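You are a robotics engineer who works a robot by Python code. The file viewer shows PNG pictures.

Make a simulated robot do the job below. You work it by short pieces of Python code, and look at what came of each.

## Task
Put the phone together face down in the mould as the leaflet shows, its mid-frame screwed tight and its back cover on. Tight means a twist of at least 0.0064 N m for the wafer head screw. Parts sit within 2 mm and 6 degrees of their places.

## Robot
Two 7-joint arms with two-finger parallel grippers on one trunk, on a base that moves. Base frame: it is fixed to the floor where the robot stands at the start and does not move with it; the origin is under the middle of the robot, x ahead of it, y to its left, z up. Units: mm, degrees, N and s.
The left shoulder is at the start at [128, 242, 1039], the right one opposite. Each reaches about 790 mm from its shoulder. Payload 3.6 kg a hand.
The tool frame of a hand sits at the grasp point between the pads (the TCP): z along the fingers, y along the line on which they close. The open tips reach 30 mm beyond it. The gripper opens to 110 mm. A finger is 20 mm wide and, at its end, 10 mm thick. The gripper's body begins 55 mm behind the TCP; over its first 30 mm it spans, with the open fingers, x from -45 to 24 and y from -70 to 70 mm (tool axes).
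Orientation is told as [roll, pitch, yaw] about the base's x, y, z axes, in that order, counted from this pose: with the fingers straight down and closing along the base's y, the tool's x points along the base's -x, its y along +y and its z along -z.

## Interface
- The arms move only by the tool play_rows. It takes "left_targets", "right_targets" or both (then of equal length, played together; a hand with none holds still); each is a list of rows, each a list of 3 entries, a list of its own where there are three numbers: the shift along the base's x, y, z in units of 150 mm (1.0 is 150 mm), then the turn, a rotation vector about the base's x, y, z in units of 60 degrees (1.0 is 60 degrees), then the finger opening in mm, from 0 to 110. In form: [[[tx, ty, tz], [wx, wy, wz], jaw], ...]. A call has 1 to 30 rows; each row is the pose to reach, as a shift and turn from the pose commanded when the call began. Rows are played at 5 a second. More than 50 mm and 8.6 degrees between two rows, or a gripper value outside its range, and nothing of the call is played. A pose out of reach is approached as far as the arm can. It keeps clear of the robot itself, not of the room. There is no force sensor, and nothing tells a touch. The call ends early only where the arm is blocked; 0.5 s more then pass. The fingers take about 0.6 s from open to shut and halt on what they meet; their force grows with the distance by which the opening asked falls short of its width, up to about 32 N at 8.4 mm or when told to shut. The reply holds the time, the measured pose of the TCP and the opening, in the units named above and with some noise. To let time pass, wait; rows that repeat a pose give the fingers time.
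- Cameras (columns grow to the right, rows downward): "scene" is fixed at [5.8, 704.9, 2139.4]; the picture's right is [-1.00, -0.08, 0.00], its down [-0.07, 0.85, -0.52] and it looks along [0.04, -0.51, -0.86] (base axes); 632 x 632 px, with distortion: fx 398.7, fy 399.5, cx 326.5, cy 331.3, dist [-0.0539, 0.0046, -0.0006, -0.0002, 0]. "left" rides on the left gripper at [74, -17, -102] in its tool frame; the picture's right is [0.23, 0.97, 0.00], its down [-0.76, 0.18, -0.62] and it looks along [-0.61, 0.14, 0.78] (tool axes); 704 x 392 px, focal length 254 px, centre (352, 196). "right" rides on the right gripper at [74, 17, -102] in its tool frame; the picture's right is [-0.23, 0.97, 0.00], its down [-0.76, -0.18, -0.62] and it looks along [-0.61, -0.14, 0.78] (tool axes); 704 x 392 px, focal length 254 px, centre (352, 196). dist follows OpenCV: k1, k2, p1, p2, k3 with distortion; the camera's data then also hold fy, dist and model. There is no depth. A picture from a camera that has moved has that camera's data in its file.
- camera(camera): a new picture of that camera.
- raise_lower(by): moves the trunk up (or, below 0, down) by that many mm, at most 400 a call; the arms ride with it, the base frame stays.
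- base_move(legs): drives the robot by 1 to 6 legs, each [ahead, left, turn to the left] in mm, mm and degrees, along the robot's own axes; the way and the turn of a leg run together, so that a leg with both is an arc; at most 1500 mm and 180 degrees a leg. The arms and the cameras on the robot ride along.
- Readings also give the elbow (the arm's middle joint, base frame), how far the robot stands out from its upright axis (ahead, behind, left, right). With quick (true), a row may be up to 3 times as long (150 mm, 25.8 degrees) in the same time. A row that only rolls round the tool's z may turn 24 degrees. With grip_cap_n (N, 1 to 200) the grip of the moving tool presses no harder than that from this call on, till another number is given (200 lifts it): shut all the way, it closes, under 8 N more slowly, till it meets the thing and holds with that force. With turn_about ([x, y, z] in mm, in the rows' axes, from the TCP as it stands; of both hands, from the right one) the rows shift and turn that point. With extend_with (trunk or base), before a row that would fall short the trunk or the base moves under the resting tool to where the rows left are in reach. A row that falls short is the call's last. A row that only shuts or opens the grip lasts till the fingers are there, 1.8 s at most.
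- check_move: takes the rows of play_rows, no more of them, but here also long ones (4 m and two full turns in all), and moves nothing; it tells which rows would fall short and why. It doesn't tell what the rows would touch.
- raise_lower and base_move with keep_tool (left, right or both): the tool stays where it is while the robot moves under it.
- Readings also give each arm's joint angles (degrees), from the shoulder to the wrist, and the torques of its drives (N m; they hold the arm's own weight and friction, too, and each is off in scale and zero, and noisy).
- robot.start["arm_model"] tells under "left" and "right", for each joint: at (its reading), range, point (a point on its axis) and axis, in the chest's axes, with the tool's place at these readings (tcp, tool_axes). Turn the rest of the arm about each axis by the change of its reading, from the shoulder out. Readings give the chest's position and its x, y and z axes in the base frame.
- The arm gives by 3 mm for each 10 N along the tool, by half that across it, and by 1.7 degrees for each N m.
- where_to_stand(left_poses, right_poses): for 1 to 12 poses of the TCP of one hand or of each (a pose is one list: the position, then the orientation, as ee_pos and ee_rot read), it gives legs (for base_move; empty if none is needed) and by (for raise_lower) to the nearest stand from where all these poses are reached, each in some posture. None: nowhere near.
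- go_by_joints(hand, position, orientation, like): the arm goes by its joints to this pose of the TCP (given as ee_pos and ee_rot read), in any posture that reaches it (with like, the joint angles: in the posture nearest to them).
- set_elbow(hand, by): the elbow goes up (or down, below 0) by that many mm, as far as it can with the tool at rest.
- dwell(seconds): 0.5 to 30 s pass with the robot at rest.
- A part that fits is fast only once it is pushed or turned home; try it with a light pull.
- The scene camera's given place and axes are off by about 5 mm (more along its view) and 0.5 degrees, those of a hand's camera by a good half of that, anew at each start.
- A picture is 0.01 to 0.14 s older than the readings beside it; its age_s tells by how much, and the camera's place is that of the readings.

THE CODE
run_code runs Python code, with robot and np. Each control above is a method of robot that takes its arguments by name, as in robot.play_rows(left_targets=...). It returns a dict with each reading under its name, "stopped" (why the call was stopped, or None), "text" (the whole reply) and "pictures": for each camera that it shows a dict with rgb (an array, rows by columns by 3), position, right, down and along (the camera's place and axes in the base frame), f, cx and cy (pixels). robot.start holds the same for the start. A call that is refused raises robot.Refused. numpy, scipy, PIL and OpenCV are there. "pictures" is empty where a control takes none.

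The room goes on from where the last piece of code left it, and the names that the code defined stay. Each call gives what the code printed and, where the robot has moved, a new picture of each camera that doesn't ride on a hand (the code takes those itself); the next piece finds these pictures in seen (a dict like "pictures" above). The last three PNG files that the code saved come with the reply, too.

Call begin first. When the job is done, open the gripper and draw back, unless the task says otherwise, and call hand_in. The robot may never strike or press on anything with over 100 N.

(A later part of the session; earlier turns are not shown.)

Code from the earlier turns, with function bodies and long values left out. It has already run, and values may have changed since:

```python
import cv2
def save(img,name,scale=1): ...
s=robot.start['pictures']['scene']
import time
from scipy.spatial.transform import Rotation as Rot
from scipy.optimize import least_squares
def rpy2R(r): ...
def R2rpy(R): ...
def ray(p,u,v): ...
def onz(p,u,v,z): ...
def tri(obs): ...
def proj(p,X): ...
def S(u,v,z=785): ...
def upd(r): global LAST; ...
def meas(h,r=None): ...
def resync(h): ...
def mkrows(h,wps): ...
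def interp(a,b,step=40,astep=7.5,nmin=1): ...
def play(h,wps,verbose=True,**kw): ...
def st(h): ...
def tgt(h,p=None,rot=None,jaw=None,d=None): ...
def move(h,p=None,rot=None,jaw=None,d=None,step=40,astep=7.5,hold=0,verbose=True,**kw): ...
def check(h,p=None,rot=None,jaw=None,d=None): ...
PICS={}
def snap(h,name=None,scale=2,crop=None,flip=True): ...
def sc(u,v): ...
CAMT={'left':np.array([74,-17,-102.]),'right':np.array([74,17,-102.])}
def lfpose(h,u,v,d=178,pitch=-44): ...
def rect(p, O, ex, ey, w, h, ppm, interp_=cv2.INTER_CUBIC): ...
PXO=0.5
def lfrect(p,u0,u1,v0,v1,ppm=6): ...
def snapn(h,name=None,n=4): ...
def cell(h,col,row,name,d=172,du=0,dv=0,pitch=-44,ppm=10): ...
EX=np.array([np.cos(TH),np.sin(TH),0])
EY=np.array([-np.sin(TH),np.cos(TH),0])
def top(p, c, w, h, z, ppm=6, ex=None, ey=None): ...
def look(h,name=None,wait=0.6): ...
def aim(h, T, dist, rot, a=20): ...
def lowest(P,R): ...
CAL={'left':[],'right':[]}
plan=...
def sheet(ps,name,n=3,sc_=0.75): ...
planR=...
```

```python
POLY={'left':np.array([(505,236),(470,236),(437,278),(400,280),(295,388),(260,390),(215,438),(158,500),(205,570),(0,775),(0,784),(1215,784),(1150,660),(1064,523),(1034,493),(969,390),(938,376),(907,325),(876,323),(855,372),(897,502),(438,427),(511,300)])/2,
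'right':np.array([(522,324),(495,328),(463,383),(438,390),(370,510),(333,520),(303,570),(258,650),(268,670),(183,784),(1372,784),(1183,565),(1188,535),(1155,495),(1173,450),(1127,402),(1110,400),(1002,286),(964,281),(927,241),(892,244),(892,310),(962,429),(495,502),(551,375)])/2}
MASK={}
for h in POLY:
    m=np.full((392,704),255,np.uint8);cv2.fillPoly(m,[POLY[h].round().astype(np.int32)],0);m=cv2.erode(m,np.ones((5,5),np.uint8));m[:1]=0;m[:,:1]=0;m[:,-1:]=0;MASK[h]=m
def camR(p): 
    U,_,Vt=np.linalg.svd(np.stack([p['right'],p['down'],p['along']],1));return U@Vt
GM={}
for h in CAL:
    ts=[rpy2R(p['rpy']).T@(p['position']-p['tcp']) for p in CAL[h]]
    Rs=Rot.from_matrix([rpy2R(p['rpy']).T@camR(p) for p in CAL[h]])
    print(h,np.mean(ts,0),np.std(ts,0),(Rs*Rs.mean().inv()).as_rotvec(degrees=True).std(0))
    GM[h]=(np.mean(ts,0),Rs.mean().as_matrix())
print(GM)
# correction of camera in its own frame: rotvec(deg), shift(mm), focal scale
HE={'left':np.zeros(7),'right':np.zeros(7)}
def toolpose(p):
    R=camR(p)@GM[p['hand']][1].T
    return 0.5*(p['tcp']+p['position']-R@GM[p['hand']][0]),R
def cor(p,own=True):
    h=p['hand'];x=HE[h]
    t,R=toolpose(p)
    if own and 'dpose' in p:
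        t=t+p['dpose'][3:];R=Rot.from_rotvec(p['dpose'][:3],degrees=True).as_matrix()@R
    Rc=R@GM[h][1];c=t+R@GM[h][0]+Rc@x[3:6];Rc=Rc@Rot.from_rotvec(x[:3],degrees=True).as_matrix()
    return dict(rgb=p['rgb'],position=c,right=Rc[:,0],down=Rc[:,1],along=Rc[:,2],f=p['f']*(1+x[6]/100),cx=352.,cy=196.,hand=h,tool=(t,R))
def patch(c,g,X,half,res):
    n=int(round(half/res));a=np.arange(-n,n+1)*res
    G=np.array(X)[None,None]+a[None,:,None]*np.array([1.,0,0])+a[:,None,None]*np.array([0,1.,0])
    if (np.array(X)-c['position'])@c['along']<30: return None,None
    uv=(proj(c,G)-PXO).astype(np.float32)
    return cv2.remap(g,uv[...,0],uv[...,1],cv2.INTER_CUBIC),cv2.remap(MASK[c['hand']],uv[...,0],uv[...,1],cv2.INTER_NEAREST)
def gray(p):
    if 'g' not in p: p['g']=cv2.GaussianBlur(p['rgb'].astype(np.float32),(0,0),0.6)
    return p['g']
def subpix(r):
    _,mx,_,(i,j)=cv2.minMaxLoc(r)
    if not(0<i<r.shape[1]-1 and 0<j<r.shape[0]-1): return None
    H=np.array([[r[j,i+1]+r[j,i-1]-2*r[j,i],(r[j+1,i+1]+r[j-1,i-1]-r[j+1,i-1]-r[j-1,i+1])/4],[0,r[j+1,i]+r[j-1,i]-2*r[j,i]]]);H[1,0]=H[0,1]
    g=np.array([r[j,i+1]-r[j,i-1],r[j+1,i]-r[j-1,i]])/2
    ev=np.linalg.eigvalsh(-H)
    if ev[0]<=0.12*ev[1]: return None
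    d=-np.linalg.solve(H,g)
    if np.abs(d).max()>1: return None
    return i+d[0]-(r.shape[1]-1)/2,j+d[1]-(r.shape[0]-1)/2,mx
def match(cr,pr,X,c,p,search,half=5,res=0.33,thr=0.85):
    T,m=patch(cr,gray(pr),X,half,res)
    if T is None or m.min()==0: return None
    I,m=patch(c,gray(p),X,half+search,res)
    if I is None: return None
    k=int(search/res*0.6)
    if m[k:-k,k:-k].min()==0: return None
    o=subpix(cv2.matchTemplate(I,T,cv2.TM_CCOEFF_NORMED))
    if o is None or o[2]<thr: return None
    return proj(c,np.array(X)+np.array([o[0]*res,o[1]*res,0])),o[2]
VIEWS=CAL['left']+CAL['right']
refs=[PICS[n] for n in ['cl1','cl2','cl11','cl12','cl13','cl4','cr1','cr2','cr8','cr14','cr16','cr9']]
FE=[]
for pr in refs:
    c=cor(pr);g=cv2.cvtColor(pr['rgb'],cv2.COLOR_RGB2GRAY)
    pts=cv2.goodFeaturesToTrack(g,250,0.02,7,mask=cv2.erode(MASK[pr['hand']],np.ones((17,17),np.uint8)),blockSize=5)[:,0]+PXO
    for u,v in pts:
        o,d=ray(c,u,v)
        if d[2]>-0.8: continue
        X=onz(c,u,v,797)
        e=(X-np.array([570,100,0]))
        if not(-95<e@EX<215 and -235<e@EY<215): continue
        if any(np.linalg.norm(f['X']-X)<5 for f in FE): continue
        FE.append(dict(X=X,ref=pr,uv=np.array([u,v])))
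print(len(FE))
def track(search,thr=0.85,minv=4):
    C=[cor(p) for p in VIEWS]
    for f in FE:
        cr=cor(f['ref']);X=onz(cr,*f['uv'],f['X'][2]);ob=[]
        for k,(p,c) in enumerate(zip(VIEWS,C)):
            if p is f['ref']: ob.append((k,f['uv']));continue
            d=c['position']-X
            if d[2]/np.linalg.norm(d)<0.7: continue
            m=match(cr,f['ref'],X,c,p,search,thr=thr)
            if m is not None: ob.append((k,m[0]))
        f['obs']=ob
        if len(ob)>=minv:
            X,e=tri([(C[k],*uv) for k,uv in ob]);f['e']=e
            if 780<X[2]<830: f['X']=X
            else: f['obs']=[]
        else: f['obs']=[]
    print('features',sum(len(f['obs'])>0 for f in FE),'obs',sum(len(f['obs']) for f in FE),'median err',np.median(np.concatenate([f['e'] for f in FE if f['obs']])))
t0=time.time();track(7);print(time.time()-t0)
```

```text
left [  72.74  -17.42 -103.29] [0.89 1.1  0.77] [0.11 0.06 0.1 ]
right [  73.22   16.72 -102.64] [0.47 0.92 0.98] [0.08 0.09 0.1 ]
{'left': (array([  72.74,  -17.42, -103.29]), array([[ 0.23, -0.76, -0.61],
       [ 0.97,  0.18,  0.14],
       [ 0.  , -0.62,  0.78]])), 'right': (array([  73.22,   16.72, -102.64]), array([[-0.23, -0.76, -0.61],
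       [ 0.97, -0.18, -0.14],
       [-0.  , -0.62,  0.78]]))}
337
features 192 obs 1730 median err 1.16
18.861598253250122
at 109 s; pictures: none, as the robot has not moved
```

```python
from scipy.sparse import lil_matrix
def BAfree(C0,sp=1.5,sr=0.4):
    F=[f for f in FE if f['obs']];nv=len(VIEWS)
    fi=np.array([i for i,f in enumerate(F) for k,uv in f['obs']]);vi=np.array([k for f in F for k,uv in f['obs']]);UV=np.array([uv for f in F for k,uv in f['obs']])
    P0=np.array([c['position'] for c in C0]);Rr=np.array([np.stack([c['right'],c['down'],c['along']],1) for c in C0]);f0=np.array([c['f'] for c in C0])
    hi=np.array([0 if p['hand']=='left' else 1 for p in VIEWS])
    def un(x):
        d=x[:6*nv].reshape(nv,6);return d,x[6*nv:6*nv+2],x[6*nv+2:].reshape(-1,3)
    def res(x):
        d,fs,X=un(x);R=Rot.from_rotvec(d[:,:3],degrees=True).as_matrix()@Rr
        Y=np.einsum('nij,ni->nj',R[vi],X[fi]-(P0+d[:,3:])[vi])
        uv=Y[:,:2]/Y[:,2:]*(f0*(1+fs[hi]/100))[vi][:,None]+[352,196]
        return np.concatenate([((uv-UV)/0.25).ravel(),(d/([sr]*3+[sp]*3)).ravel()*0.3,fs/0.5])
    x0=np.concatenate([np.zeros(6*nv+2),np.array([f['X'] for f in F]).ravel()])
    n=len(fi);J=lil_matrix((2*n+6*nv+2,len(x0)),dtype=int)
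    for a in range(2):
        for b in range(6): J[2*np.arange(n)+a,6*vi+b]=1
        for b in range(3): J[2*np.arange(n)+a,6*nv+2+3*fi+b]=1
        J[2*np.arange(n)+a,6*nv+hi[vi]]=1
    for i in range(6*nv+2): J[2*n+i,i]=1
    from scipy.optimize._numdiff import approx_derivative,group_columns
    import scipy.sparse as sps, scipy.sparse.linalg as spl
    J=J.tocsr();grp=group_columns(J);x=x0
    for it in range(12):
        r=res(x);e=np.linalg.norm(r[:2*n].reshape(-1,2),axis=1);k=8 if it<3 else 1.5
        w=np.ones(len(r));w[:2*n]=np.repeat(1/np.sqrt(1+(e/k)**2),2)
        A=sps.diags(w)@approx_derivative(res,x,method='2-point',abs_step=1e-4,sparsity=(J,grp))
        x=x-np.linalg.solve((A.T@A).toarray()+1e-6*np.eye(len(x)),A.T@(w*r))
    d,fs,X=un(x);e=np.linalg.norm(res(x)[:2*n].reshape(-1,2),axis=1)*0.25
    print('px err median',np.median(e),'90%',np.percentile(e,90),'fs',fs,'n per view',np.bincount(vi))
    for f,Xi in zip(F,X): f['X']=Xi
    R=Rot.from_rotvec(d[:,:3],degrees=True).as_matrix()@Rr
    for k,p in enumerate(VIEWS): p['vis']=(P0[k]+d[k,3:],R[k],f0[k]*(1+fs[hi[k]]/100))
cor0=cor
def cor(p,own=True):
    if own and 'vis' in p:
        c,Rc,f=p['vis'];return dict(rgb=p['rgb'],position=c,right=Rc[:,0],down=Rc[:,1],along=Rc[:,2],f=f,cx=352.,cy=196.,hand=p['hand'])
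    return cor0(p)
C0=[cor0(p) for p in VIEWS]
BAfree(C0);track(3,0.88);BAfree(C0);track(2,0.9);BAfree(C0)
for p in VIEWS:
    c,Rc,f=p['vis'];Rt=Rc@GM[p['hand']][1].T
    print(p['name'],'vis-cam(tool ax)',Rt.T@(c-p['position']),'vis-tcp',Rt.T@(c-p['tcp']),'vis-cmd',Rt.T@(c-p['cmd'][0]),'drot',Rot.from_matrix(camR(p).T@Rc).as_rotvec(degrees=True))
```

```text
px err median 0.11074543869304221 90% 0.4304761602171228 fs [0.17 0.06] n per view [ 85  59  50  56  58  38  62  61  37  90  13  69  47  27  74  52  53  73  57  62  62  67  62  26  24 117  16  67  39  56  71]
features 172 obs 1664 median err 0.09
px err median 0.10298405594392418 90% 0.33340178720046376 fs [0.16 0.07] n per view [ 73  53  43  56  57  39  58  57  39  84  14  76  45  25  77  49  55  73  56  59  61  61  55  23  20 103  15  70  42  53  73]
features 167 obs 1565 median err 0.08
px err median 0.09840797763673004 90% 0.31200596175282014 fs [0.18 0.08] n per view [72 53 42 51 54 36 56 55 38 75 11 74 42 22 68 47 48 66 52 56 54 61 50 19 21 95 15 71 41 51 69]
cl0 vis-cam(tool ax) [ 0.53 -0.33  1.3 ] vis-tcp [  73.59  -16.89 -102.99] vis-cmd [  72.54  -15.61 -104.12] drot [-0.18  0.28  0.04]
cl1 vis-cam(tool ax) [ 0.57 -1.38 -0.05] vis-tcp [  71.19  -18.97 -102.94] vis-cmd [  73.93  -16.36 -105.27] drot [-0.04  0.06 -0.04]
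cl2 vis-cam(tool ax) [-0.76 -1.49  1.05] vis-tcp [  72.04  -17.17 -102.97] vis-cmd [  73.85  -15.84 -105.68] drot [-0.28  0.38  0.1 ]
cl3 vis-cam(tool ax) [ 0.89 -1.19  0.64] vis-tcp [  73.76  -17.89 -101.79] vis-cmd [  73.77  -16.4  -104.09] drot [-0.09 -0.04 -0.13]
cl4 vis-cam(tool ax) [3.22 0.58 2.72] vis-tcp [  74.95  -19.98 -101.42] vis-cmd [  74.5   -18.75 -103.56] drot [-0.02 -0.13 -0.11]
cl5 vis-cam(tool ax) [ 1.59 -1.08  0.78] vis-tcp [  73.66  -18.43 -103.43] vis-cmd [  73.13  -16.89 -106.54] drot [-0.05  0.08 -0.11]
cl6 vis-cam(tool ax) [-0.44  1.43  0.1 ] vis-tcp [  73.91  -16.04 -102.68] vis-cmd [  72.25  -15.05 -104.59] drot [-0.12  0.08  0.09]
cl7 vis-cam(tool ax) [-0.44 -0.23  0.47] vis-tcp [  72.75  -16.01 -101.94] vis-cmd [  72.71  -15.68 -104.35] drot [-0.11  0.23  0.07]
cl8 vis-cam(tool ax) [0.38 1.74 0.01] vis-tcp [  73.34  -14.64 -102.5 ] vis-cmd [  74.37  -13.52 -104.2 ] drot [0.02 0.39 0.15]
cl9 vis-cam(tool ax) [ 0.43 -0.03  0.39] vis-tcp [  72.69  -16.57 -103.15] vis-cmd [  72.93  -14.35 -104.38] drot [-0.27  0.3   0.05]
cl10 vis-cam(tool ax) [-0.53  1.58  2.05] vis-tcp [  73.1   -17.12 -101.13] vis-cmd [  71.18  -15.39 -102.12] drot [ 0.76  0.13 -0.05]
cl11 vis-cam(tool ax) [-0.06  0.33  0.68] vis-tcp [  73.75  -16.29 -103.71] vis-cmd [  72.51  -15.64 -105.67] drot [-0.12  0.15  0.03]
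cl12 vis-cam(tool ax) [ 0.5  -0.32  1.21] vis-tcp [  73.66  -17.15 -102.63] vis-cmd [  73.98  -17.02 -104.19] drot [-0.14  0.15 -0.08]
cl13 vis-cam(tool ax) [ 0.12 -0.03 -0.58] vis-tcp [  72.32  -16.54 -102.52] vis-cmd [  75.24  -15.94 -103.35] drot [ 0.22  0.02 -0.09]
cr0 vis-cam(tool ax) [0.81 0.26 0.82] vis-tcp [  73.72   16.45 -103.9 ] vis-cmd [  75.64   16.71 -103.19] drot [ 0.1  -0.09  0.04]
cr1 vis-cam(tool ax) [ 1.26 -0.09 -0.96] vis-tcp [  74.55   16.23 -102.24] vis-cmd [  76.2    19.48 -103.24] drot [ 0.03 -0.19 -0.  ]
cr2 vis-cam(tool ax) [-0.33 -0.01 -1.22] vis-tcp [  73.97   16.23 -104.22] vis-cmd [  75.64   17.59 -104.73] drot [ 0.14 -0.05 -0.05]
cr3 vis-cam(tool ax) [ 1.   -0.48  0.2 ] vis-tcp [  74.04   15.2  -102.93] vis-cmd [  75.53   17.77 -103.95] drot [ 0.15 -0.22 -0.02]
cr4 vis-cam(tool ax) [ 0.5  -1.92 -1.45] vis-tcp [  74.48   15.66 -103.75] vis-cmd [  75.1    16.14 -105.07] drot [ 0.1  -0.14 -0.03]
cr5 vis-cam(tool ax) [ 0.36  0.21 -0.81] vis-tcp [  73.61   17.3  -103.33] vis-cmd [  75.32   17.85 -103.33] drot [ 0.1  -0.18  0.09]
cr6 vis-cam(tool ax) [ 0.21  0.8  -0.65] vis-tcp [  73.56   18.98 -102.41] vis-cmd [  74.9    17.64 -103.95] drot [ 0.11 -0.04 -0.09]
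cr7 vis-cam(tool ax) [ 0.43  1.84 -0.68] vis-tcp [  74.94   17.31 -102.39] vis-cmd [  76.09   18.79 -103.98] drot [ 0.26  0.01 -0.  ]
cr8 vis-cam(tool ax) [ 1.47  2.37 -0.35] vis-tcp [  75.35   18.63 -103.47] vis-cmd [  76.33   18.83 -103.29] drot [0.29 0.06 0.01]
cr9 vis-cam(tool ax) [ 1.98  2.4  -1.36] vis-tcp [  75.38   19.72 -101.81] vis-cmd [  76.17   20.69 -103.06] drot [0.13 0.06 0.05]
cr10 vis-cam(tool ax) [ 1.23  1.58 -1.28] vis-tcp [  74.12   19.14 -102.67] vis-cmd [  75.18   18.85 -103.16] drot [0.2  0.05 0.1 ]
cr11 vis-cam(tool ax) [ 1.37 -0.26 -0.3 ] vis-tcp [  74.84   17.14 -102.93] vis-cmd [  74.62   16.61 -104.35] drot [ 0.02 -0.1   0.07]
cr12 vis-cam(tool ax) [ 1.4   1.2  -0.17] vis-tcp [  75.02   16.46 -102.4 ] vis-cmd [  76.74   18.67 -102.06] drot [ 0.13 -0.47 -0.09]
cr13 vis-cam(tool ax) [ 0.95  0.53 -0.48] vis-tcp [  74.06   15.34 -103.8 ] vis-cmd [  74.42   17.79 -104.09] drot [ 0.1  -0.14  0.01]
cr14 vis-cam(tool ax) [ 0.55 -0.15 -0.59] vis-tcp [  73.89   16.1  -103.6 ] vis-cmd [  75.5    16.82 -104.25] drot [0.2  0.03 0.01]
cr15 vis-cam(tool ax) [ 0.34 -1.2  -0.71] vis-tcp [  74.16   14.85 -102.4 ] vis-cmd [  74.92   17.11 -103.43] drot [ 0.2  -0.13 -0.12]
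cr16 vis-cam(tool ax) [ 0.49 -0.8   0.35] vis-tcp [  74.01   17.09 -103.17] vis-cmd [  76.11   16.77 -103.76] drot [ 0.1  -0.15 -0.03]
at 109 s; pictures: none, as the robot has not moved
```

```python
def srcpose(p,src):
    h=p['hand']
    if src=='cam': return p['position'],camR(p)
    if src=='tcp': R=rpy2R(p['rpy']);t=p['tcp']
    if src=='tcp2': R=camR(p)@GM[h][1].T;t=p['tcp']
    if src=='cmd': t,R=p['cmd']
    return t+R@GM[h][0],R@GM[h][1]
def hefit(h,src,verbose=False,V=None):
    V=V or [p for p in CAL[h] if p['name'] not in('cl10','cr12','cl13')]
    cen=np.array([570,100,800.])
    def res(x):
        out=[]
        for p in V:
            c,R=srcpose(p,src);c=c+R@x[3:6];R=R@Rot.from_rotvec(x[:3],degrees=True).as_matrix()
            G=Rot.from_rotvec(x[6:9],degrees=True).as_matrix()
            cv_=cen+(1+x[12]/100)*G@(p['vis'][0]-cen)+x[9:12];Rv=G@p['vis'][1]
            # error at a point 150 mm ahead of the camera
            a=np.array([0,-0.3,1])*150
            out.append(np.concatenate([(cv_+Rv@a)-(c+R@a),Rot.from_matrix(Rv@R.T).as_rotvec(degrees=True)*3]))
        return np.concatenate(out+[x[:3]*0.3/0.3,x[3:6]*0.3/3,x[12:]*0.3])
    o=least_squares(res,np.zeros(13));r=o.fun[:-7].reshape(-1,6)
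    print(h,src,'x',o.x,'rms pos',r[:,:3].std(0),'rot',r[:,3:].std(0)/3)
    if verbose:
        for p,a in zip(V,r): print('  ',p['name'],a[:3],a[3:]/3)
    return o.x
for h in CAL:
    for src in ['cam','tcp','tcp2','cmd']: hefit(h,src,src in('cam',))
```

```text
left cam x [ 0.13  0.3  -0.1   1.48  1.01 -4.17 -0.03  0.29  0.17 -1.88  1.11  4.07  0.32] rms pos [0.5  0.62 0.73] rot [0.1  0.07 0.03]
   cl0 [-0.28  0.26 -0.29] [0.14 0.02 0.03]
   cl1 [ 0.26 -1.21  1.11] [-0.1   0.07 -0.02]
   cl2 [ 0.06 -0.13 -0.77] [ 0.25 -0.02 -0.02]
   cl3 [ 0.73 -0.26  0.21] [-0.04 -0.09  0.02]
   cl4 [-1.03 -0.29 -1.62] [ 0.07 -0.09 -0.06]
   cl5 [-0.68  0.06 -0.36] [-0.04  0.05  0.03]
   cl6 [0.73 0.9  0.67] [-0.   -0.03 -0.04]
   cl7 [-0.1  -0.75  0.18] [-0.04  0.06 -0.02]
   cl8 [-0.28  1.17  0.68] [ 0.07  0.09 -0.  ]
   cl9 [ 0.02 -0.24  0.74] [-0.   -0.12  0.02]
   cl11 [ 0.13  0.09 -0.23] [-0.06  0.04 -0.02]
   cl12 [ 0.45  0.39 -0.33] [-0.02 -0.    0.06]
left tcp x [ 0.21  0.39 -0.15  0.89 -1.03 -2.46 -0.    0.38  0.25 -2.85  0.37  1.59  0.23] rms pos [0.79 0.54 0.56] rot [0.09 0.04 0.08]
left tcp2 x [ 0.15  0.38 -0.17  0.93 -1.06 -2.59 -0.    0.32  0.28 -2.69  0.36  1.64  0.28] rms pos [0.77 0.56 0.57] rot [0.09 0.07 0.03]
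left cmd x [ 0.1   0.04  0.32  1.93  0.31 -4.57 -0.09  0.27 -0.32 -3.09 -0.69  2.19  0.27] rms pos [0.42 0.59 0.72] rot [0.11 0.12 0.11]
right cam x [ 0.23 -0.09 -0.08  0.05 -0.45 -3.66 -0.03  0.13  0.06 -2.39  0.31  2.51 -0.18] rms pos [0.43 0.34 0.58] rot [0.07 0.05 0.06]
   cr0 [-0.56  0.47 -1.43] [ 0.02 -0.01 -0.04]
   cr1 [-0.22 -0.15  0.87] [-0.07 -0.06 -0.06]
   cr2 [ 0.4   0.42 -0.  ] [0.01 0.04 0.05]
   cr3 [-0.32  0.05 -0.75] [-0.09  0.01 -0.05]
   cr4 [ 0.79 -0.42  0.11] [-0.03  0.01 -0.03]
   cr5 [ 0.21 -0.24  0.36] [-0.03 -0.05 -0.09]
   cr6 [ 0.03 -0.19 -0.09] [-0.07  0.01  0.1 ]
   cr7 [ 0.24 -0.05  0.09] [0.05 0.03 0.05]
   cr8 [ 0.09 -0.2  -0.07] [ 0.02 -0.04  0.08]
   cr9 [-0.04 -0.01  0.9 ] [-0.15 -0.05  0.02]
   cr10 [-0.36  0.42  0.67] [ 0.05 -0.06 -0.03]
   cr11 [-0.41  0.24 -0.23] [ 0.09 -0.06 -0.07]
   cr13 [-0.89  0.53 -0.22] [-0.02 -0.01 -0.03]
   cr14 [0.02 0.12 0.25] [0.11 0.09 0.07]
   cr15 [ 0.61 -0.32  0.16] [-0.08  0.08  0.07]
   cr16 [ 0.4  -0.67 -0.61] [-0.06  0.01 -0.02]
right tcp x [ 0.25  0.   -0.1  -0.3  -0.58 -3.6   0.06  0.14  0.13 -2.58  0.32  1.97  0.08] rms pos [0.51 0.54 0.58] rot [0.05 0.07 0.05]
right tcp2 x [ 0.26 -0.03 -0.1  -0.26 -0.47 -3.67  0.03  0.16  0.11 -2.52  0.25  2.    0.1 ] rms pos [0.53 0.54 0.59] rot [0.07 0.05 0.06]
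right cmd x [ 0.2   0.04 -0.31  0.42 -0.12 -5.94 -0.02  0.06  0.25 -1.9   0.25  3.29  0.05] rms pos [0.43 0.68 0.47] rot [0.15 0.13 0.12]
at 109 s; pictures: none, as the robot has not moved
```

```python
move('right',p=[600,-20,1000],rot=[0,0,10])
FG={'left':[],'right':[]}
for g in [110,90,70,50,30,15,6,0]:
    for h in ['right','left']:
        move(h,jaw=g,verbose=False)
    for h in ['right','left']:
        p=look(h,'fg%s%d'%(h[0],g),0.5);FG[h].append(p)
    print(g,[FG[h][-1]['gap'] for h in FG])
def crop(p,x0,y0,x1,y1,k): return cv2.resize(p['rgb'][y0:y1,x0:x1],None,fx=k,fy=k,interpolation=cv2.INTER_CUBIC)
save(np.vstack([np.hstack([crop(FG['right'][i],230,100,530,260,2.6) for i in pr]) for pr in [(0,2),(3,4),(5,7)]]),'a.png')
save(np.vstack([np.hstack([crop(FG['left'][i],174,100,474,260,2.6) for i in pr]) for pr in [(0,2),(3,4),(5,7)]]),'b.png')
```

```text
right t 110.0 pos [ 598.7  -18.4 1002.4] err [-1.3  1.6  2.4] rot [0.1, 0.1, 10.3] gap 110.0 q [133.7, 33.1, -91.3, 111.6, -103.0, 114.9, -139.2]
110 [110.1, 110.0]
90 [89.7, 89.9]
70 [69.8, 69.8]
50 [50.1, 49.7]
30 [29.9, 30.2]
15 [14.9, 15.0]
6 [6.0, 6.1]
0 [0.0, 0.1]
at 127 s; pictures: scene, a.png, b.png
```

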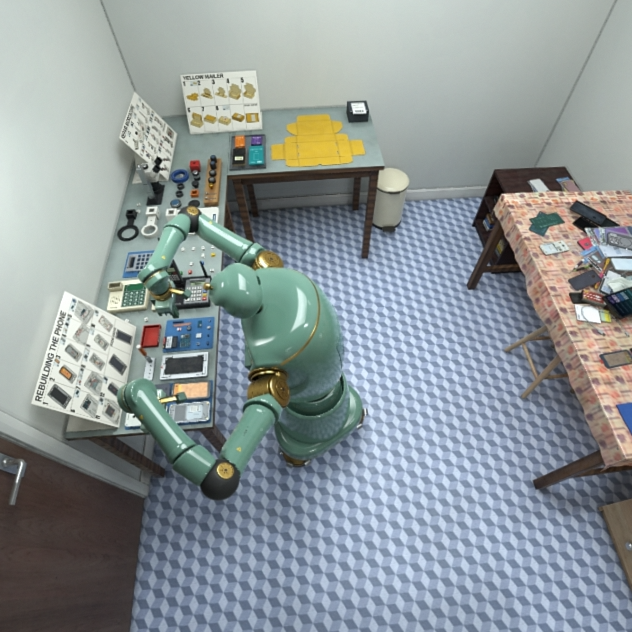

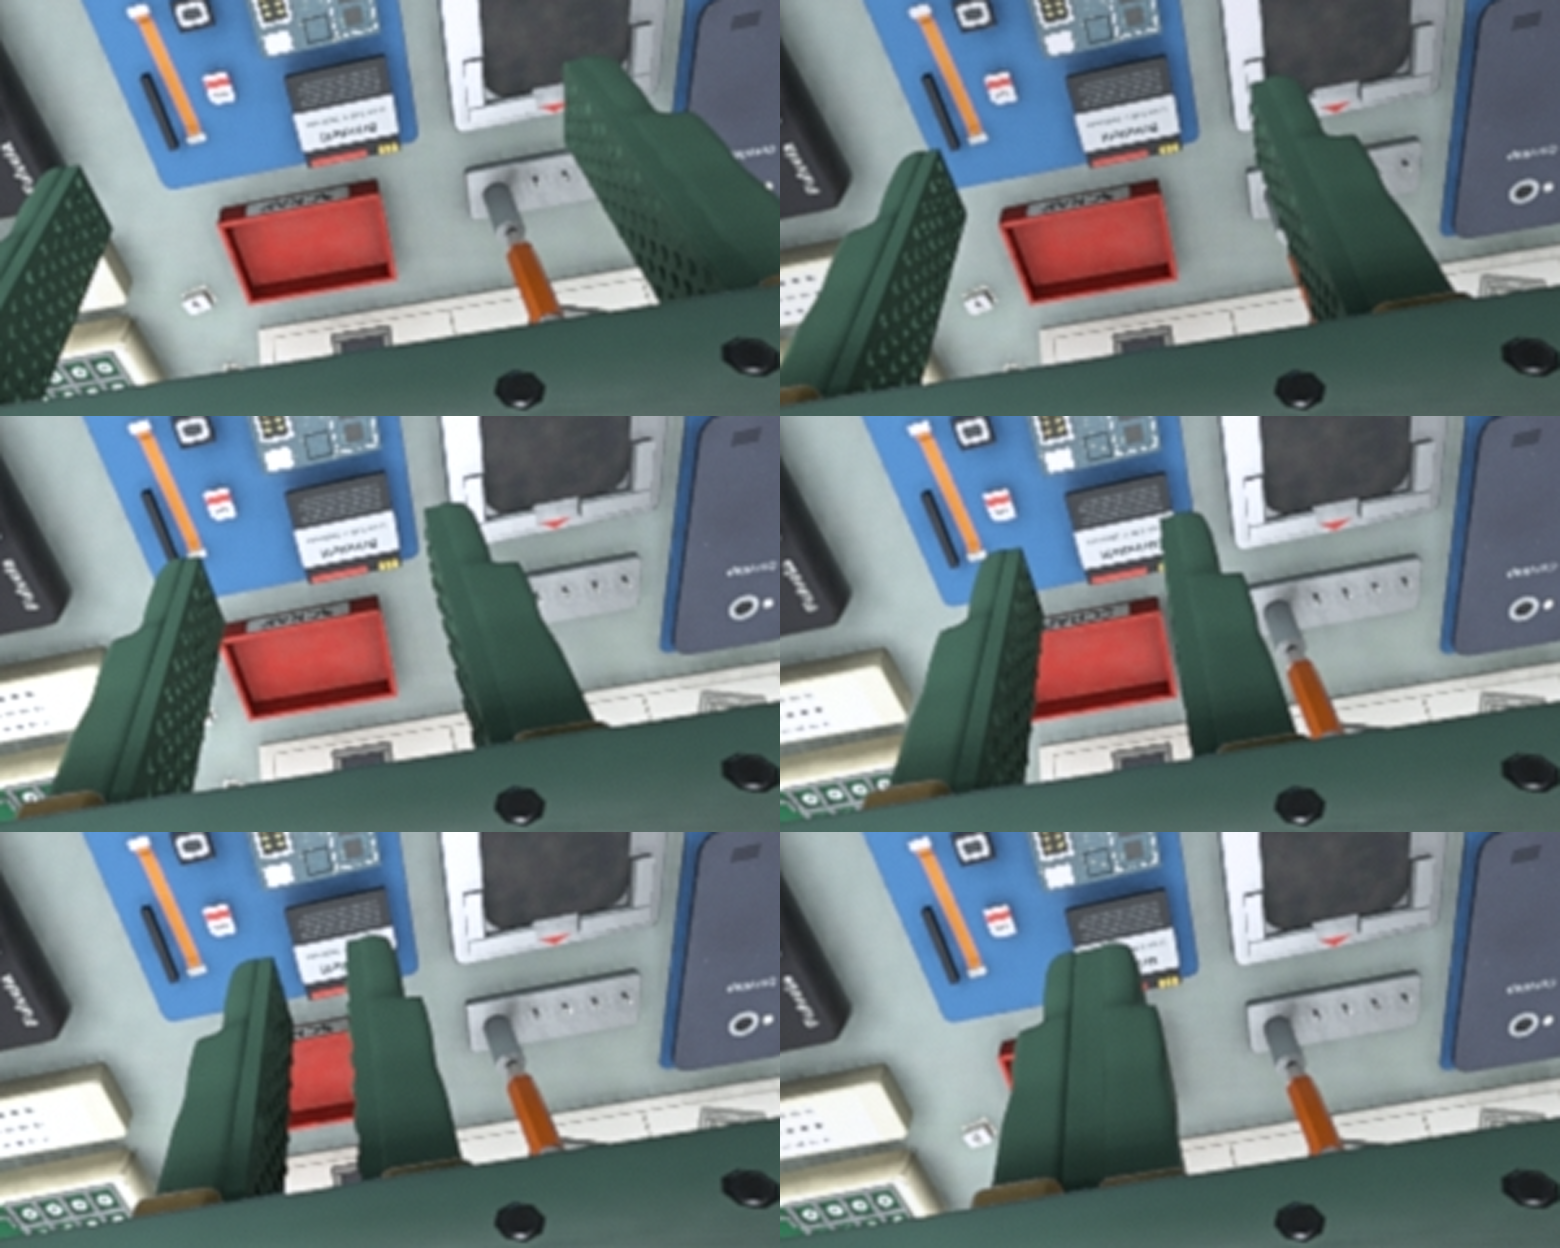

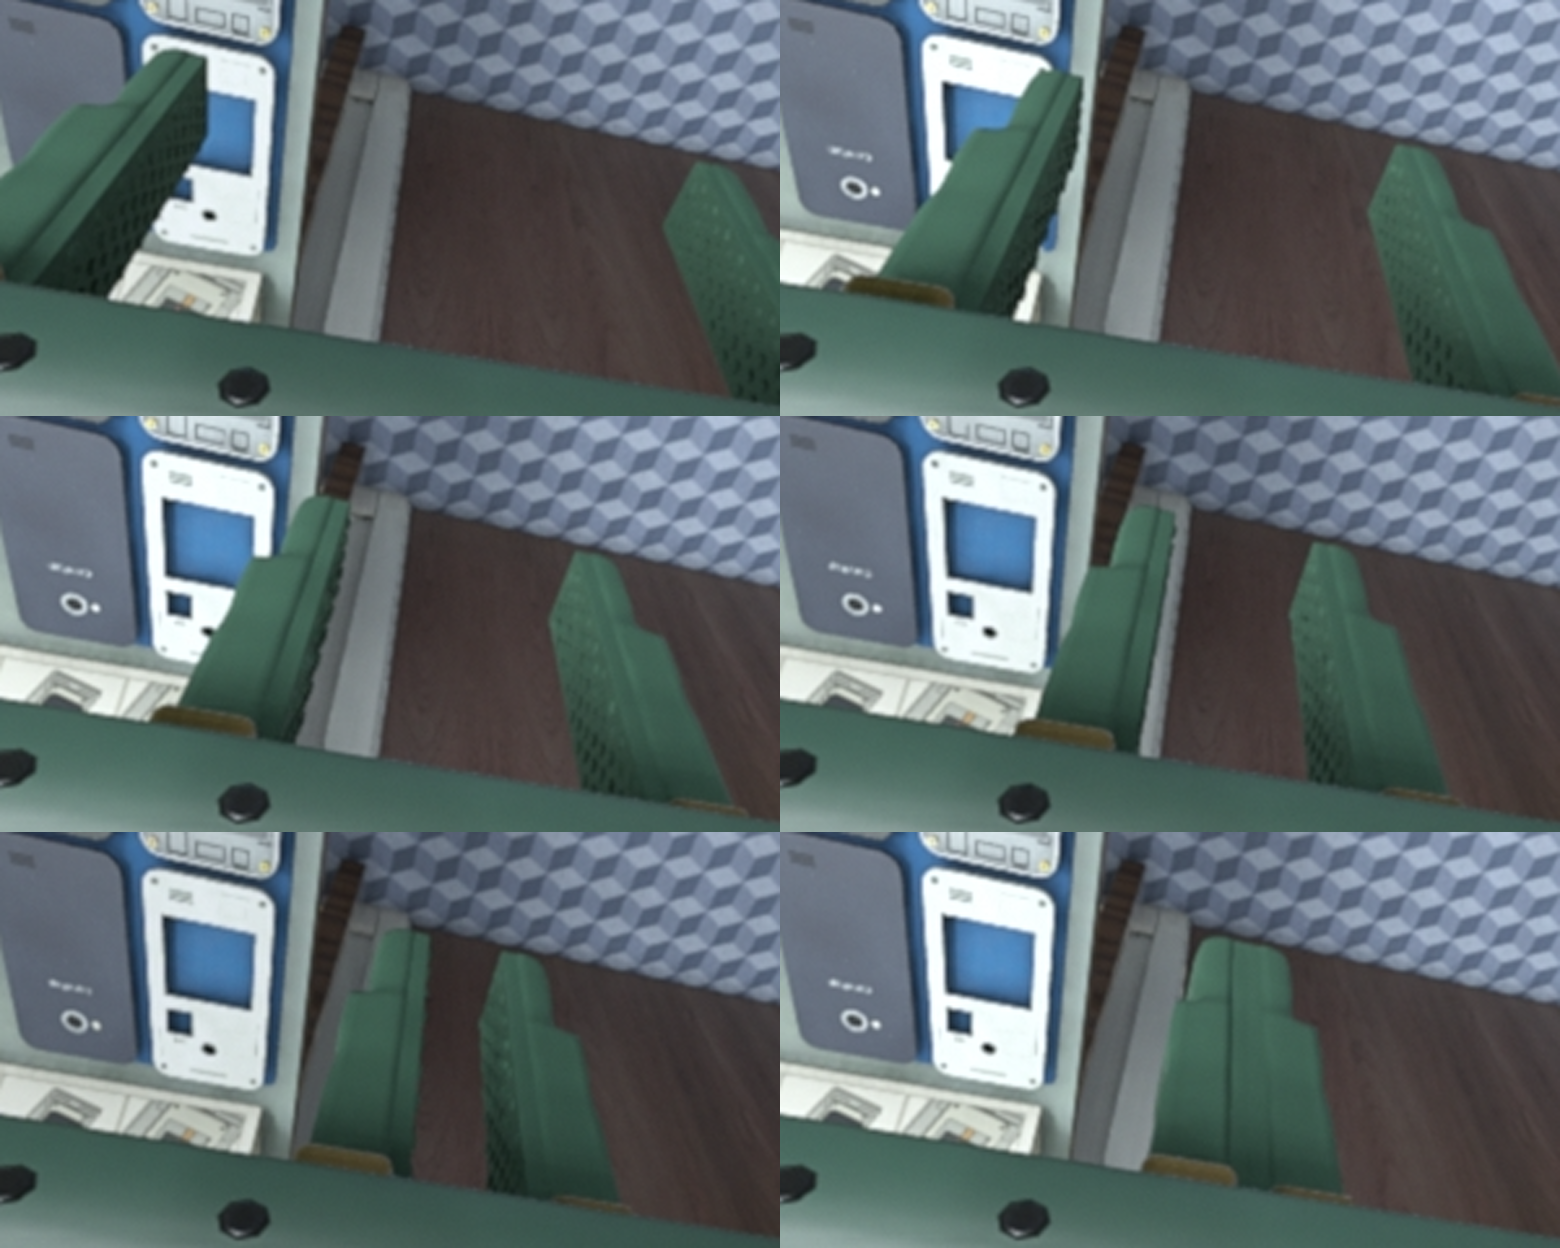

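```python
from scipy.ndimage import map_coordinates
def toolcam(h,x):
    Rc=GM[h][1];c=GM[h][0]+Rc@x[3:6];Rc=Rc@Rot.from_rotvec(x[:3],degrees=True).as_matrix()
    return dict(position=c,right=Rc[:,0],down=Rc[:,1],along=Rc[:,2],f=254.2*(1+x[6]/100),cx=352.,cy=196.)
def sample(img,uv): 
    return np.stack([map_coordinates(img[...,k].astype(float),[uv[...,1]-PXO,uv[...,0]-PXO],order=3,mode='nearest') for k in range(3)],-1)
def edgefind(img,uv,nrm,rng=3):
    t=np.arange(-rng,rng+.01,0.1);S_=sample(img,uv[:,None]+t[None,:,None]*nrm[:,None])
    g=np.linalg.norm(S_[:,5:]-S_[:,:-5],axis=-1);tm=(t[5:]+t[:-5])/2
    i=g.argmax(1);ok=(i>0)&(i<len(tm)-1)
    return tm[i],g.max(1)*ok
def fingeredges(h,gap,w=10,zt=30):
    E=[];yc=CAMT[h][1]
    for sg in(-1,1):
        y=sg*gap/2
        if gap>3 and (yc-y)*sg<-14: # inner face visible
            E.append(('tip',np.array([[x,y,zt] for x in np.linspace(-7,7,5)]),np.array([1.,0,0])))
            E.append(('far',np.array([[-w,y,z] for z in np.linspace(-15,26,9)]),np.array([0,0,1.])))
        E.append(('near',np.array([[w,y+sg*d,zt] for d in (1.5,2.5,3.5)]),np.array([0,1.,0])))
    return E
def drawseg(im,c,pts,x0,y0,k,col=(255,0,0),closed=False):
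    uv=(proj(c,np.array(pts,float))-[x0,y0])*k-0.5
    cv2.polylines(im,[(uv*16).round().astype(np.int32)],closed,col,1,cv2.LINE_AA,4)
FX={}
for h in FG:
    x=np.zeros(7);x[6]=0.1;x[:3]={'left':[0.13,0.3,-0.1],'right':[0.23,-0.09,-0.08]}[h];xr=x[:3].copy()
    for it,rng in enumerate([4,3,2,1.5]):
        c=toolcam(h,x);D=[]
        for p in FG[h]:
            g=int(p['name'][3:])
            for nm,Pt,dr in fingeredges(h,g):
                uv=proj(c,Pt);tv=proj(c,Pt+dr*0.1)-uv;tv/=np.linalg.norm(tv,axis=1)[:,None];nr=np.stack([-tv[:,1],tv[:,0]],1)
                t,sg=edgefind(p['rgb'],uv,nr,rng)
                for a in np.where(sg>8)[0]: D.append((Pt[a],uv[a]+t[a]*nr[a],nr[a],nm))
        Pt=np.array([d[0] for d in D]);U=np.array([d[1] for d in D]);N=np.array([d[2] for d in D]);nm=np.array([d[3] for d in D])
        def res(y):
            return np.concatenate([((proj(toolcam(h,np.r_[y,0.1]),Pt)-U)*N).sum(1)/0.3,(y[:3]-xr)/0.15])
        o=least_squares(res,x[:6],loss='soft_l1');x[:6]=o.x
    r=o.fun[:-3]*0.3
    print(h,x,toolcam(h,x)['position'],{k:(round(np.median(r[nm==k]),2),round(r[nm==k].std(),2),int((nm==k).sum())) for k in set(nm)})
    FX[h]=x.copy()
ims=[]
for h,x0 in(('right',240),('left',184)):
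  row=[]
  for i in(0,4):
    p=FG[h][i];im=crop(p,x0,110,x0+280,220,5).copy();g=int(p['name'][3:]);c=toolcam(h,FX[h])
    for sg in(-1,1):
        y=sg*g/2;drawseg(im,c,[[10,y,-20],[10,y,30],[-10,y,30],[-10,y,-20]],x0,110,5);drawseg(im,c,[[10,y,30],[10,y+sg*10,30],[10,y+sg*10,10]],x0,110,5)
    row.append(im)
  save(np.vstack(row),h+'.png')
```

```text
left [0.77 0.05 0.86 1.32 1.14 1.53 0.1 ] [  71.24  -15.72 -102.8 ] {np.str_('far'): (np.float64(0.16), np.float64(0.49), 48), np.str_('tip'): (np.float64(-0.08), np.float64(0.41), 46), np.str_('near'): (np.float64(0.02), np.float64(0.84), 35)}
right [ 0.45 -1.11  0.13  3.39 -0.65 -0.42  0.1 ] [  73.19   20.2  -102.56] {np.str_('far'): (np.float64(0.11), np.float64(0.4), 86), np.str_('tip'): (np.float64(-0.11), np.float64(0.45), 48), np.str_('near'): (np.float64(-0.3), np.float64(0.59), 35)}
at 127 s; pictures: right.png, left.png
```

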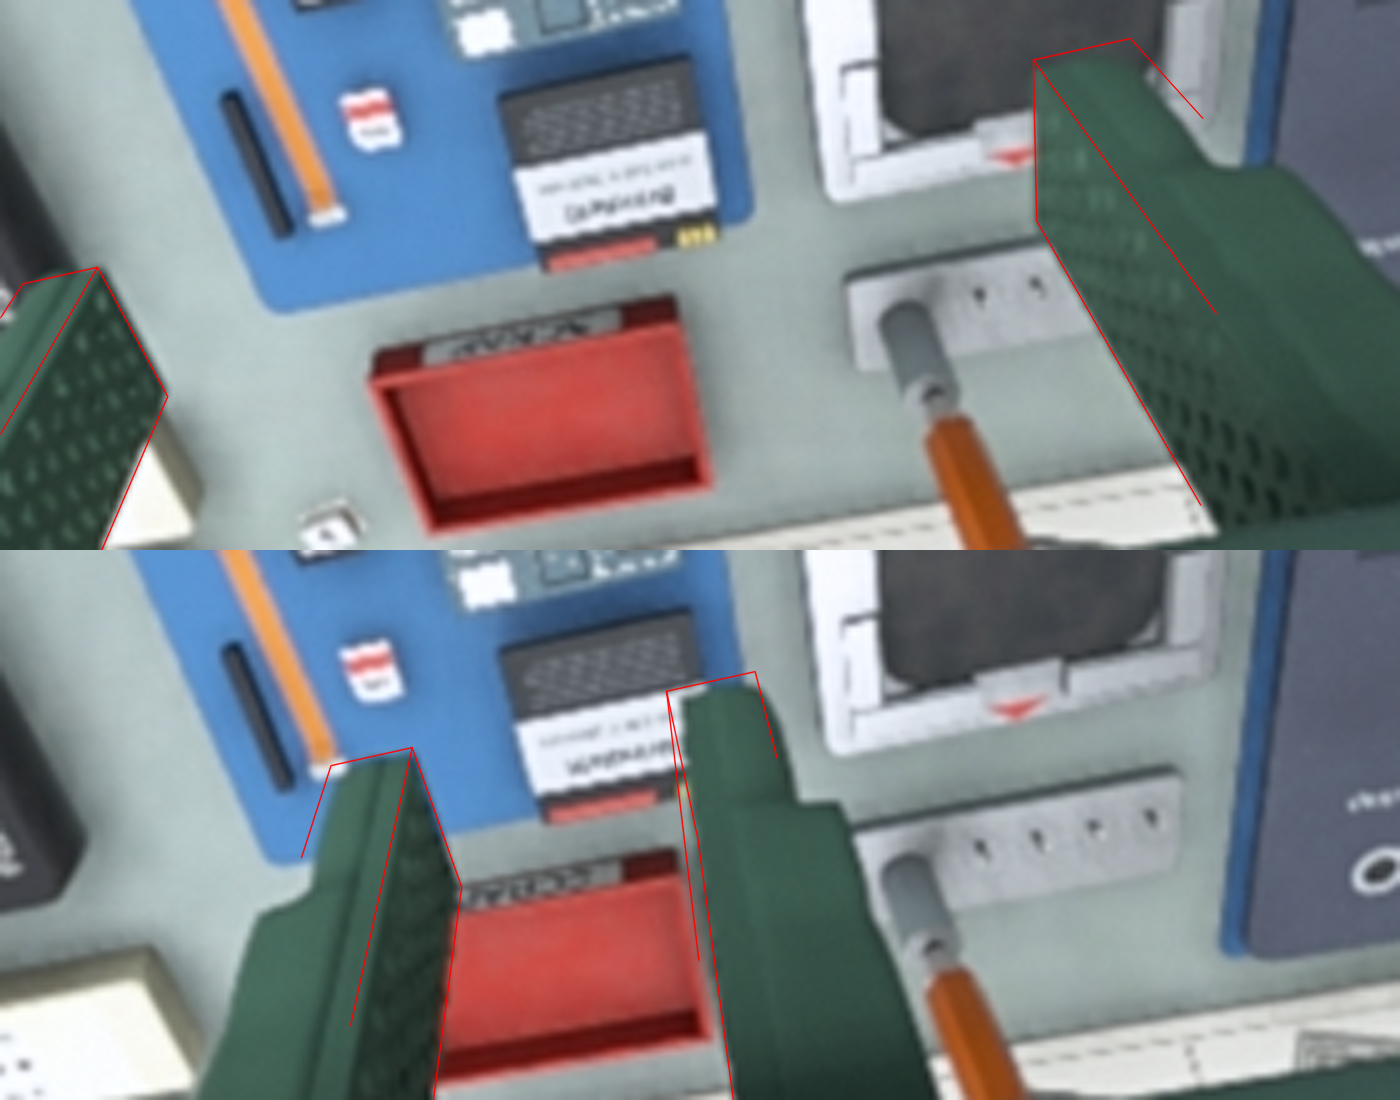

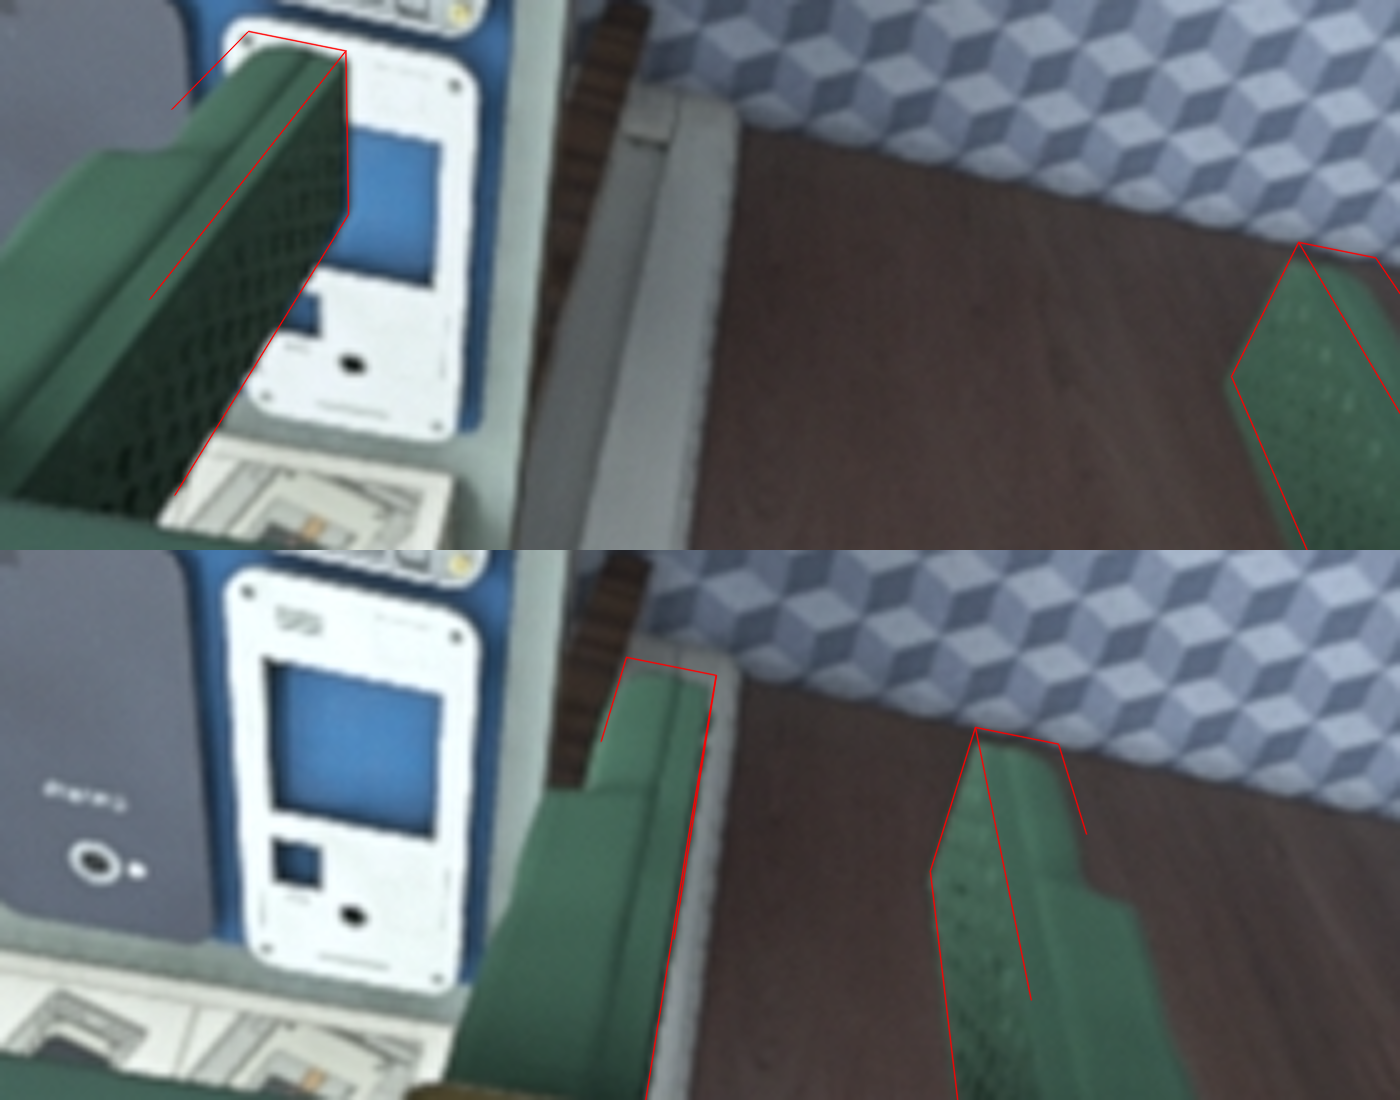

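```python
def fitfing(h,xr,PS,verbose=True):
    x=np.zeros(7);x[6]=0.1;x[:3]=xr;sh=np.array([9.5,0.5,0.5,0.0]) # half width, tip face offset, far edge offset, taper
    def model(E,sh):
        out=[]
        for nm,sg,g,t in E:
            if nm=='tip': out.append([t,sg*(g/2+sh[1]),30])
            elif nm=='far': out.append([-sh[0]-sh[3]*(30-t),sg*(g/2+sh[2]),t])
            else: out.append([sh[0],sg*(g/2+t),30])
        return np.array(out)
    for it,rng in enumerate([3,2,1.5,1.5]):
        c=toolcam(h,x);D=[];E0=[]
        for p in PS:
            g=int(p['name'][3:]);E=[]
            for sg in(-1,1):
                if g>3 and (CAMT[h][1]-sg*g/2)*sg<-14:
                    E+=[('tip',sg,g,t) for t in np.linspace(-6,6,7)]+[('far',sg,g,t) for t in np.linspace(-5,26,12)]
                E+=[('near',sg,g,t) for t in (2,2.7,3.4)]
            Pt=model(E,sh);dr=np.array([{'tip':[1,0,0],'far':[0,0,1],'near':[0,1,0]}[e[0]] for e in E])
            uv=proj(c,Pt);tv=proj(c,Pt+dr*0.1)-uv;tv/=np.linalg.norm(tv,axis=1)[:,None];nr=np.stack([-tv[:,1],tv[:,0]],1)
            t,sg_=edgefind(p['rgb'],uv,nr,rng)
            for a in np.where(sg_>6)[0]: D.append((uv[a]+t[a]*nr[a],nr[a]));E0.append(E[a])
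        U=np.array([d[0] for d in D]);N=np.array([d[1] for d in D]);nm=np.array([e[0] for e in E0])
        def res(y):
            return np.concatenate([((proj(toolcam(h,np.r_[y[:6],0.1]),model(E0,y[6:]))-U)*N).sum(1)/0.3,(y[:3]-xr)/0.03,[y[9]/0.01]])
        o=least_squares(res,np.r_[x[:6],sh],loss='soft_l1');x[:6]=o.x[:6];sh=o.x[6:]
    r=o.fun[:-4]*0.3
    print(h,x,toolcam(h,x)['position'],'shape',sh,{str(k):(round(float(np.median(r[nm==k])),2),round(float(r[nm==k].std()),2),int((nm==k).sum())) for k in set(nm)})
    print(' sd',np.sqrt(np.diag(np.linalg.inv(o.jac.T@o.jac))))
    return x,sh
for h in FG: FX[h],_=fitfing(h,np.array({'left':[0.13,0.3,-0.1],'right':[0.23,-0.09,-0.08]}[h]),FG[h])
move('right',p=[560,20,1000],jaw=20)
move('left',jaw=110)
Pl,Rl=aim('left',[560,20,985],130,[-50,0,-30],a=15);print(Pl)
```

```text
left [ 0.13  0.32 -0.08  1.14 -0.22 -1.87  0.1 ] [  74.3   -16.62 -104.61] shape [10.96  0.76  0.87 -0.01] {'far': (-0.05, 0.33, 92), 'tip': (0.05, 0.15, 67), 'near': (0.05, 0.46, 32)}
 sd [0.03 0.04 0.03 0.11 0.15 0.22 0.1  0.07 0.08 0.01]
right [ 0.23 -0.09 -0.14  0.38 -0.8  -3.63  0.1 ] [  75.95   17.75 -104.98] shape [ 9.58  0.72  0.71 -0.  ] {'far': (0.04, 0.28, 116), 'tip': (-0.05, 0.17, 68), 'near': (-0.02, 0.25, 45)}
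 sd [0.03 0.03 0.04 0.09 0.14 0.22 0.1  0.07 0.06 0.  ]
right t 128.2 pos [ 559.4   21.1 1000.3] err [-0.6  1.1  0.3] rot [-0.1, 0.0, 9.8] gap 20.0 q [132.5, 25.7, -87.7, 113.4, -101.6, 113.7, -128.5]
left t 129.2 pos [ 499.2  379.5 1039. ] err [-0.8 -0.5 -1. ] rot [0.0, -0.1, 10.2] gap 109.9 q [165.8, 61.5, -121.3, 117.8, 163.4, -120.7, 92.4]
[606.05  18.83 994.81]
at 129 s; pictures: scene
```

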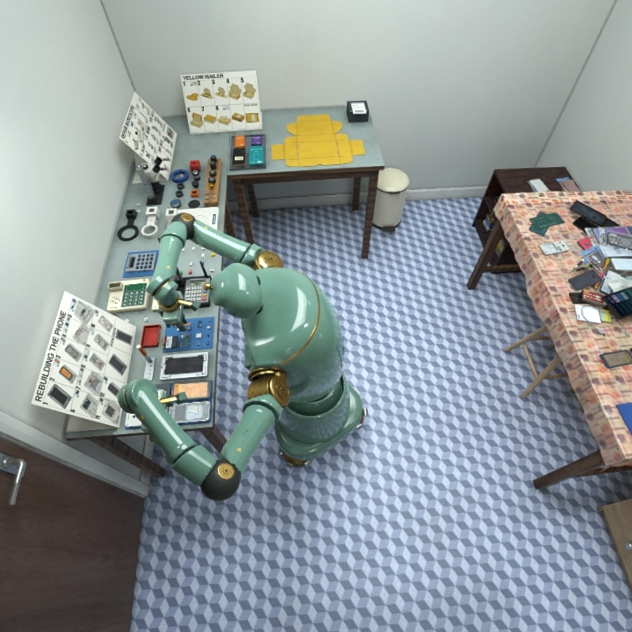

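```python
move('right',p=[520,-160,1060],jaw=110)
move('left',p=[600,250,1150],rot=[0,-20,0])
move('left',p=[680,150,1200],rot=[0,-55,-15])
FG['left']=[]
for g in [110,90,70,50,30,15,6]:
    move('left',jaw=g,verbose=False);FG['left'].append(look('left','fgl%d'%g,0.5))
move('left',jaw=110)
FX['left'],_=fitfing('left',np.array([0.13,0.3,-0.1]),FG['left'])
save(FG['left'][2]['rgb'],'a.png',2)
```

```text
right t 130.6 pos [ 519.9 -158.  1061.3] err [-0.1  2.   1.3] rot [0.2, 0.0, 9.9] gap 109.8 q [147.6, 59.5, -86.8, 129.1, -97.6, 132.2, -152.5]
left t 132.0 pos [ 599.7  249.7 1149.9] err [-0.3 -0.3 -0.1] rot [0.1, -19.5, 0.1] gap 109.9 q [154.9, 36.5, -96.3, 98.7, 153.7, -115.5, 91.5]
left t 134.2 pos [ 679.3  152.4 1200.3] err [-0.7  2.4  0.3] rot [0.2, -55.1, -15.1] gap 109.9 q [141.7, 29.4, -79.3, 102.0, 107.9, -89.9, 81.4]
left t 142.8 pos [ 678.9  150.9 1199.5] err [-1.1  0.9 -0.5] rot [-0.1, -54.9, -14.9] gap 110.1 q [141.7, 29.3, -79.4, 101.7, 108.3, -90.1, 81.3]
left [ 0.13  0.31 -0.09  1.26 -0.95 -2.35  0.1 ] [  75.18  -16.7  -104.53] shape [9.49 0.91 0.85 0.  ] {'far': (0.05, 0.21, 120), 'tip': (0.04, 0.11, 70), 'near': (0.0, 0.07, 42)}
 sd [0.03 0.03 0.02 0.09 0.13 0.2  0.08 0.06 0.05 0.  ]
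at 143 s; pictures: scene, a.png
```

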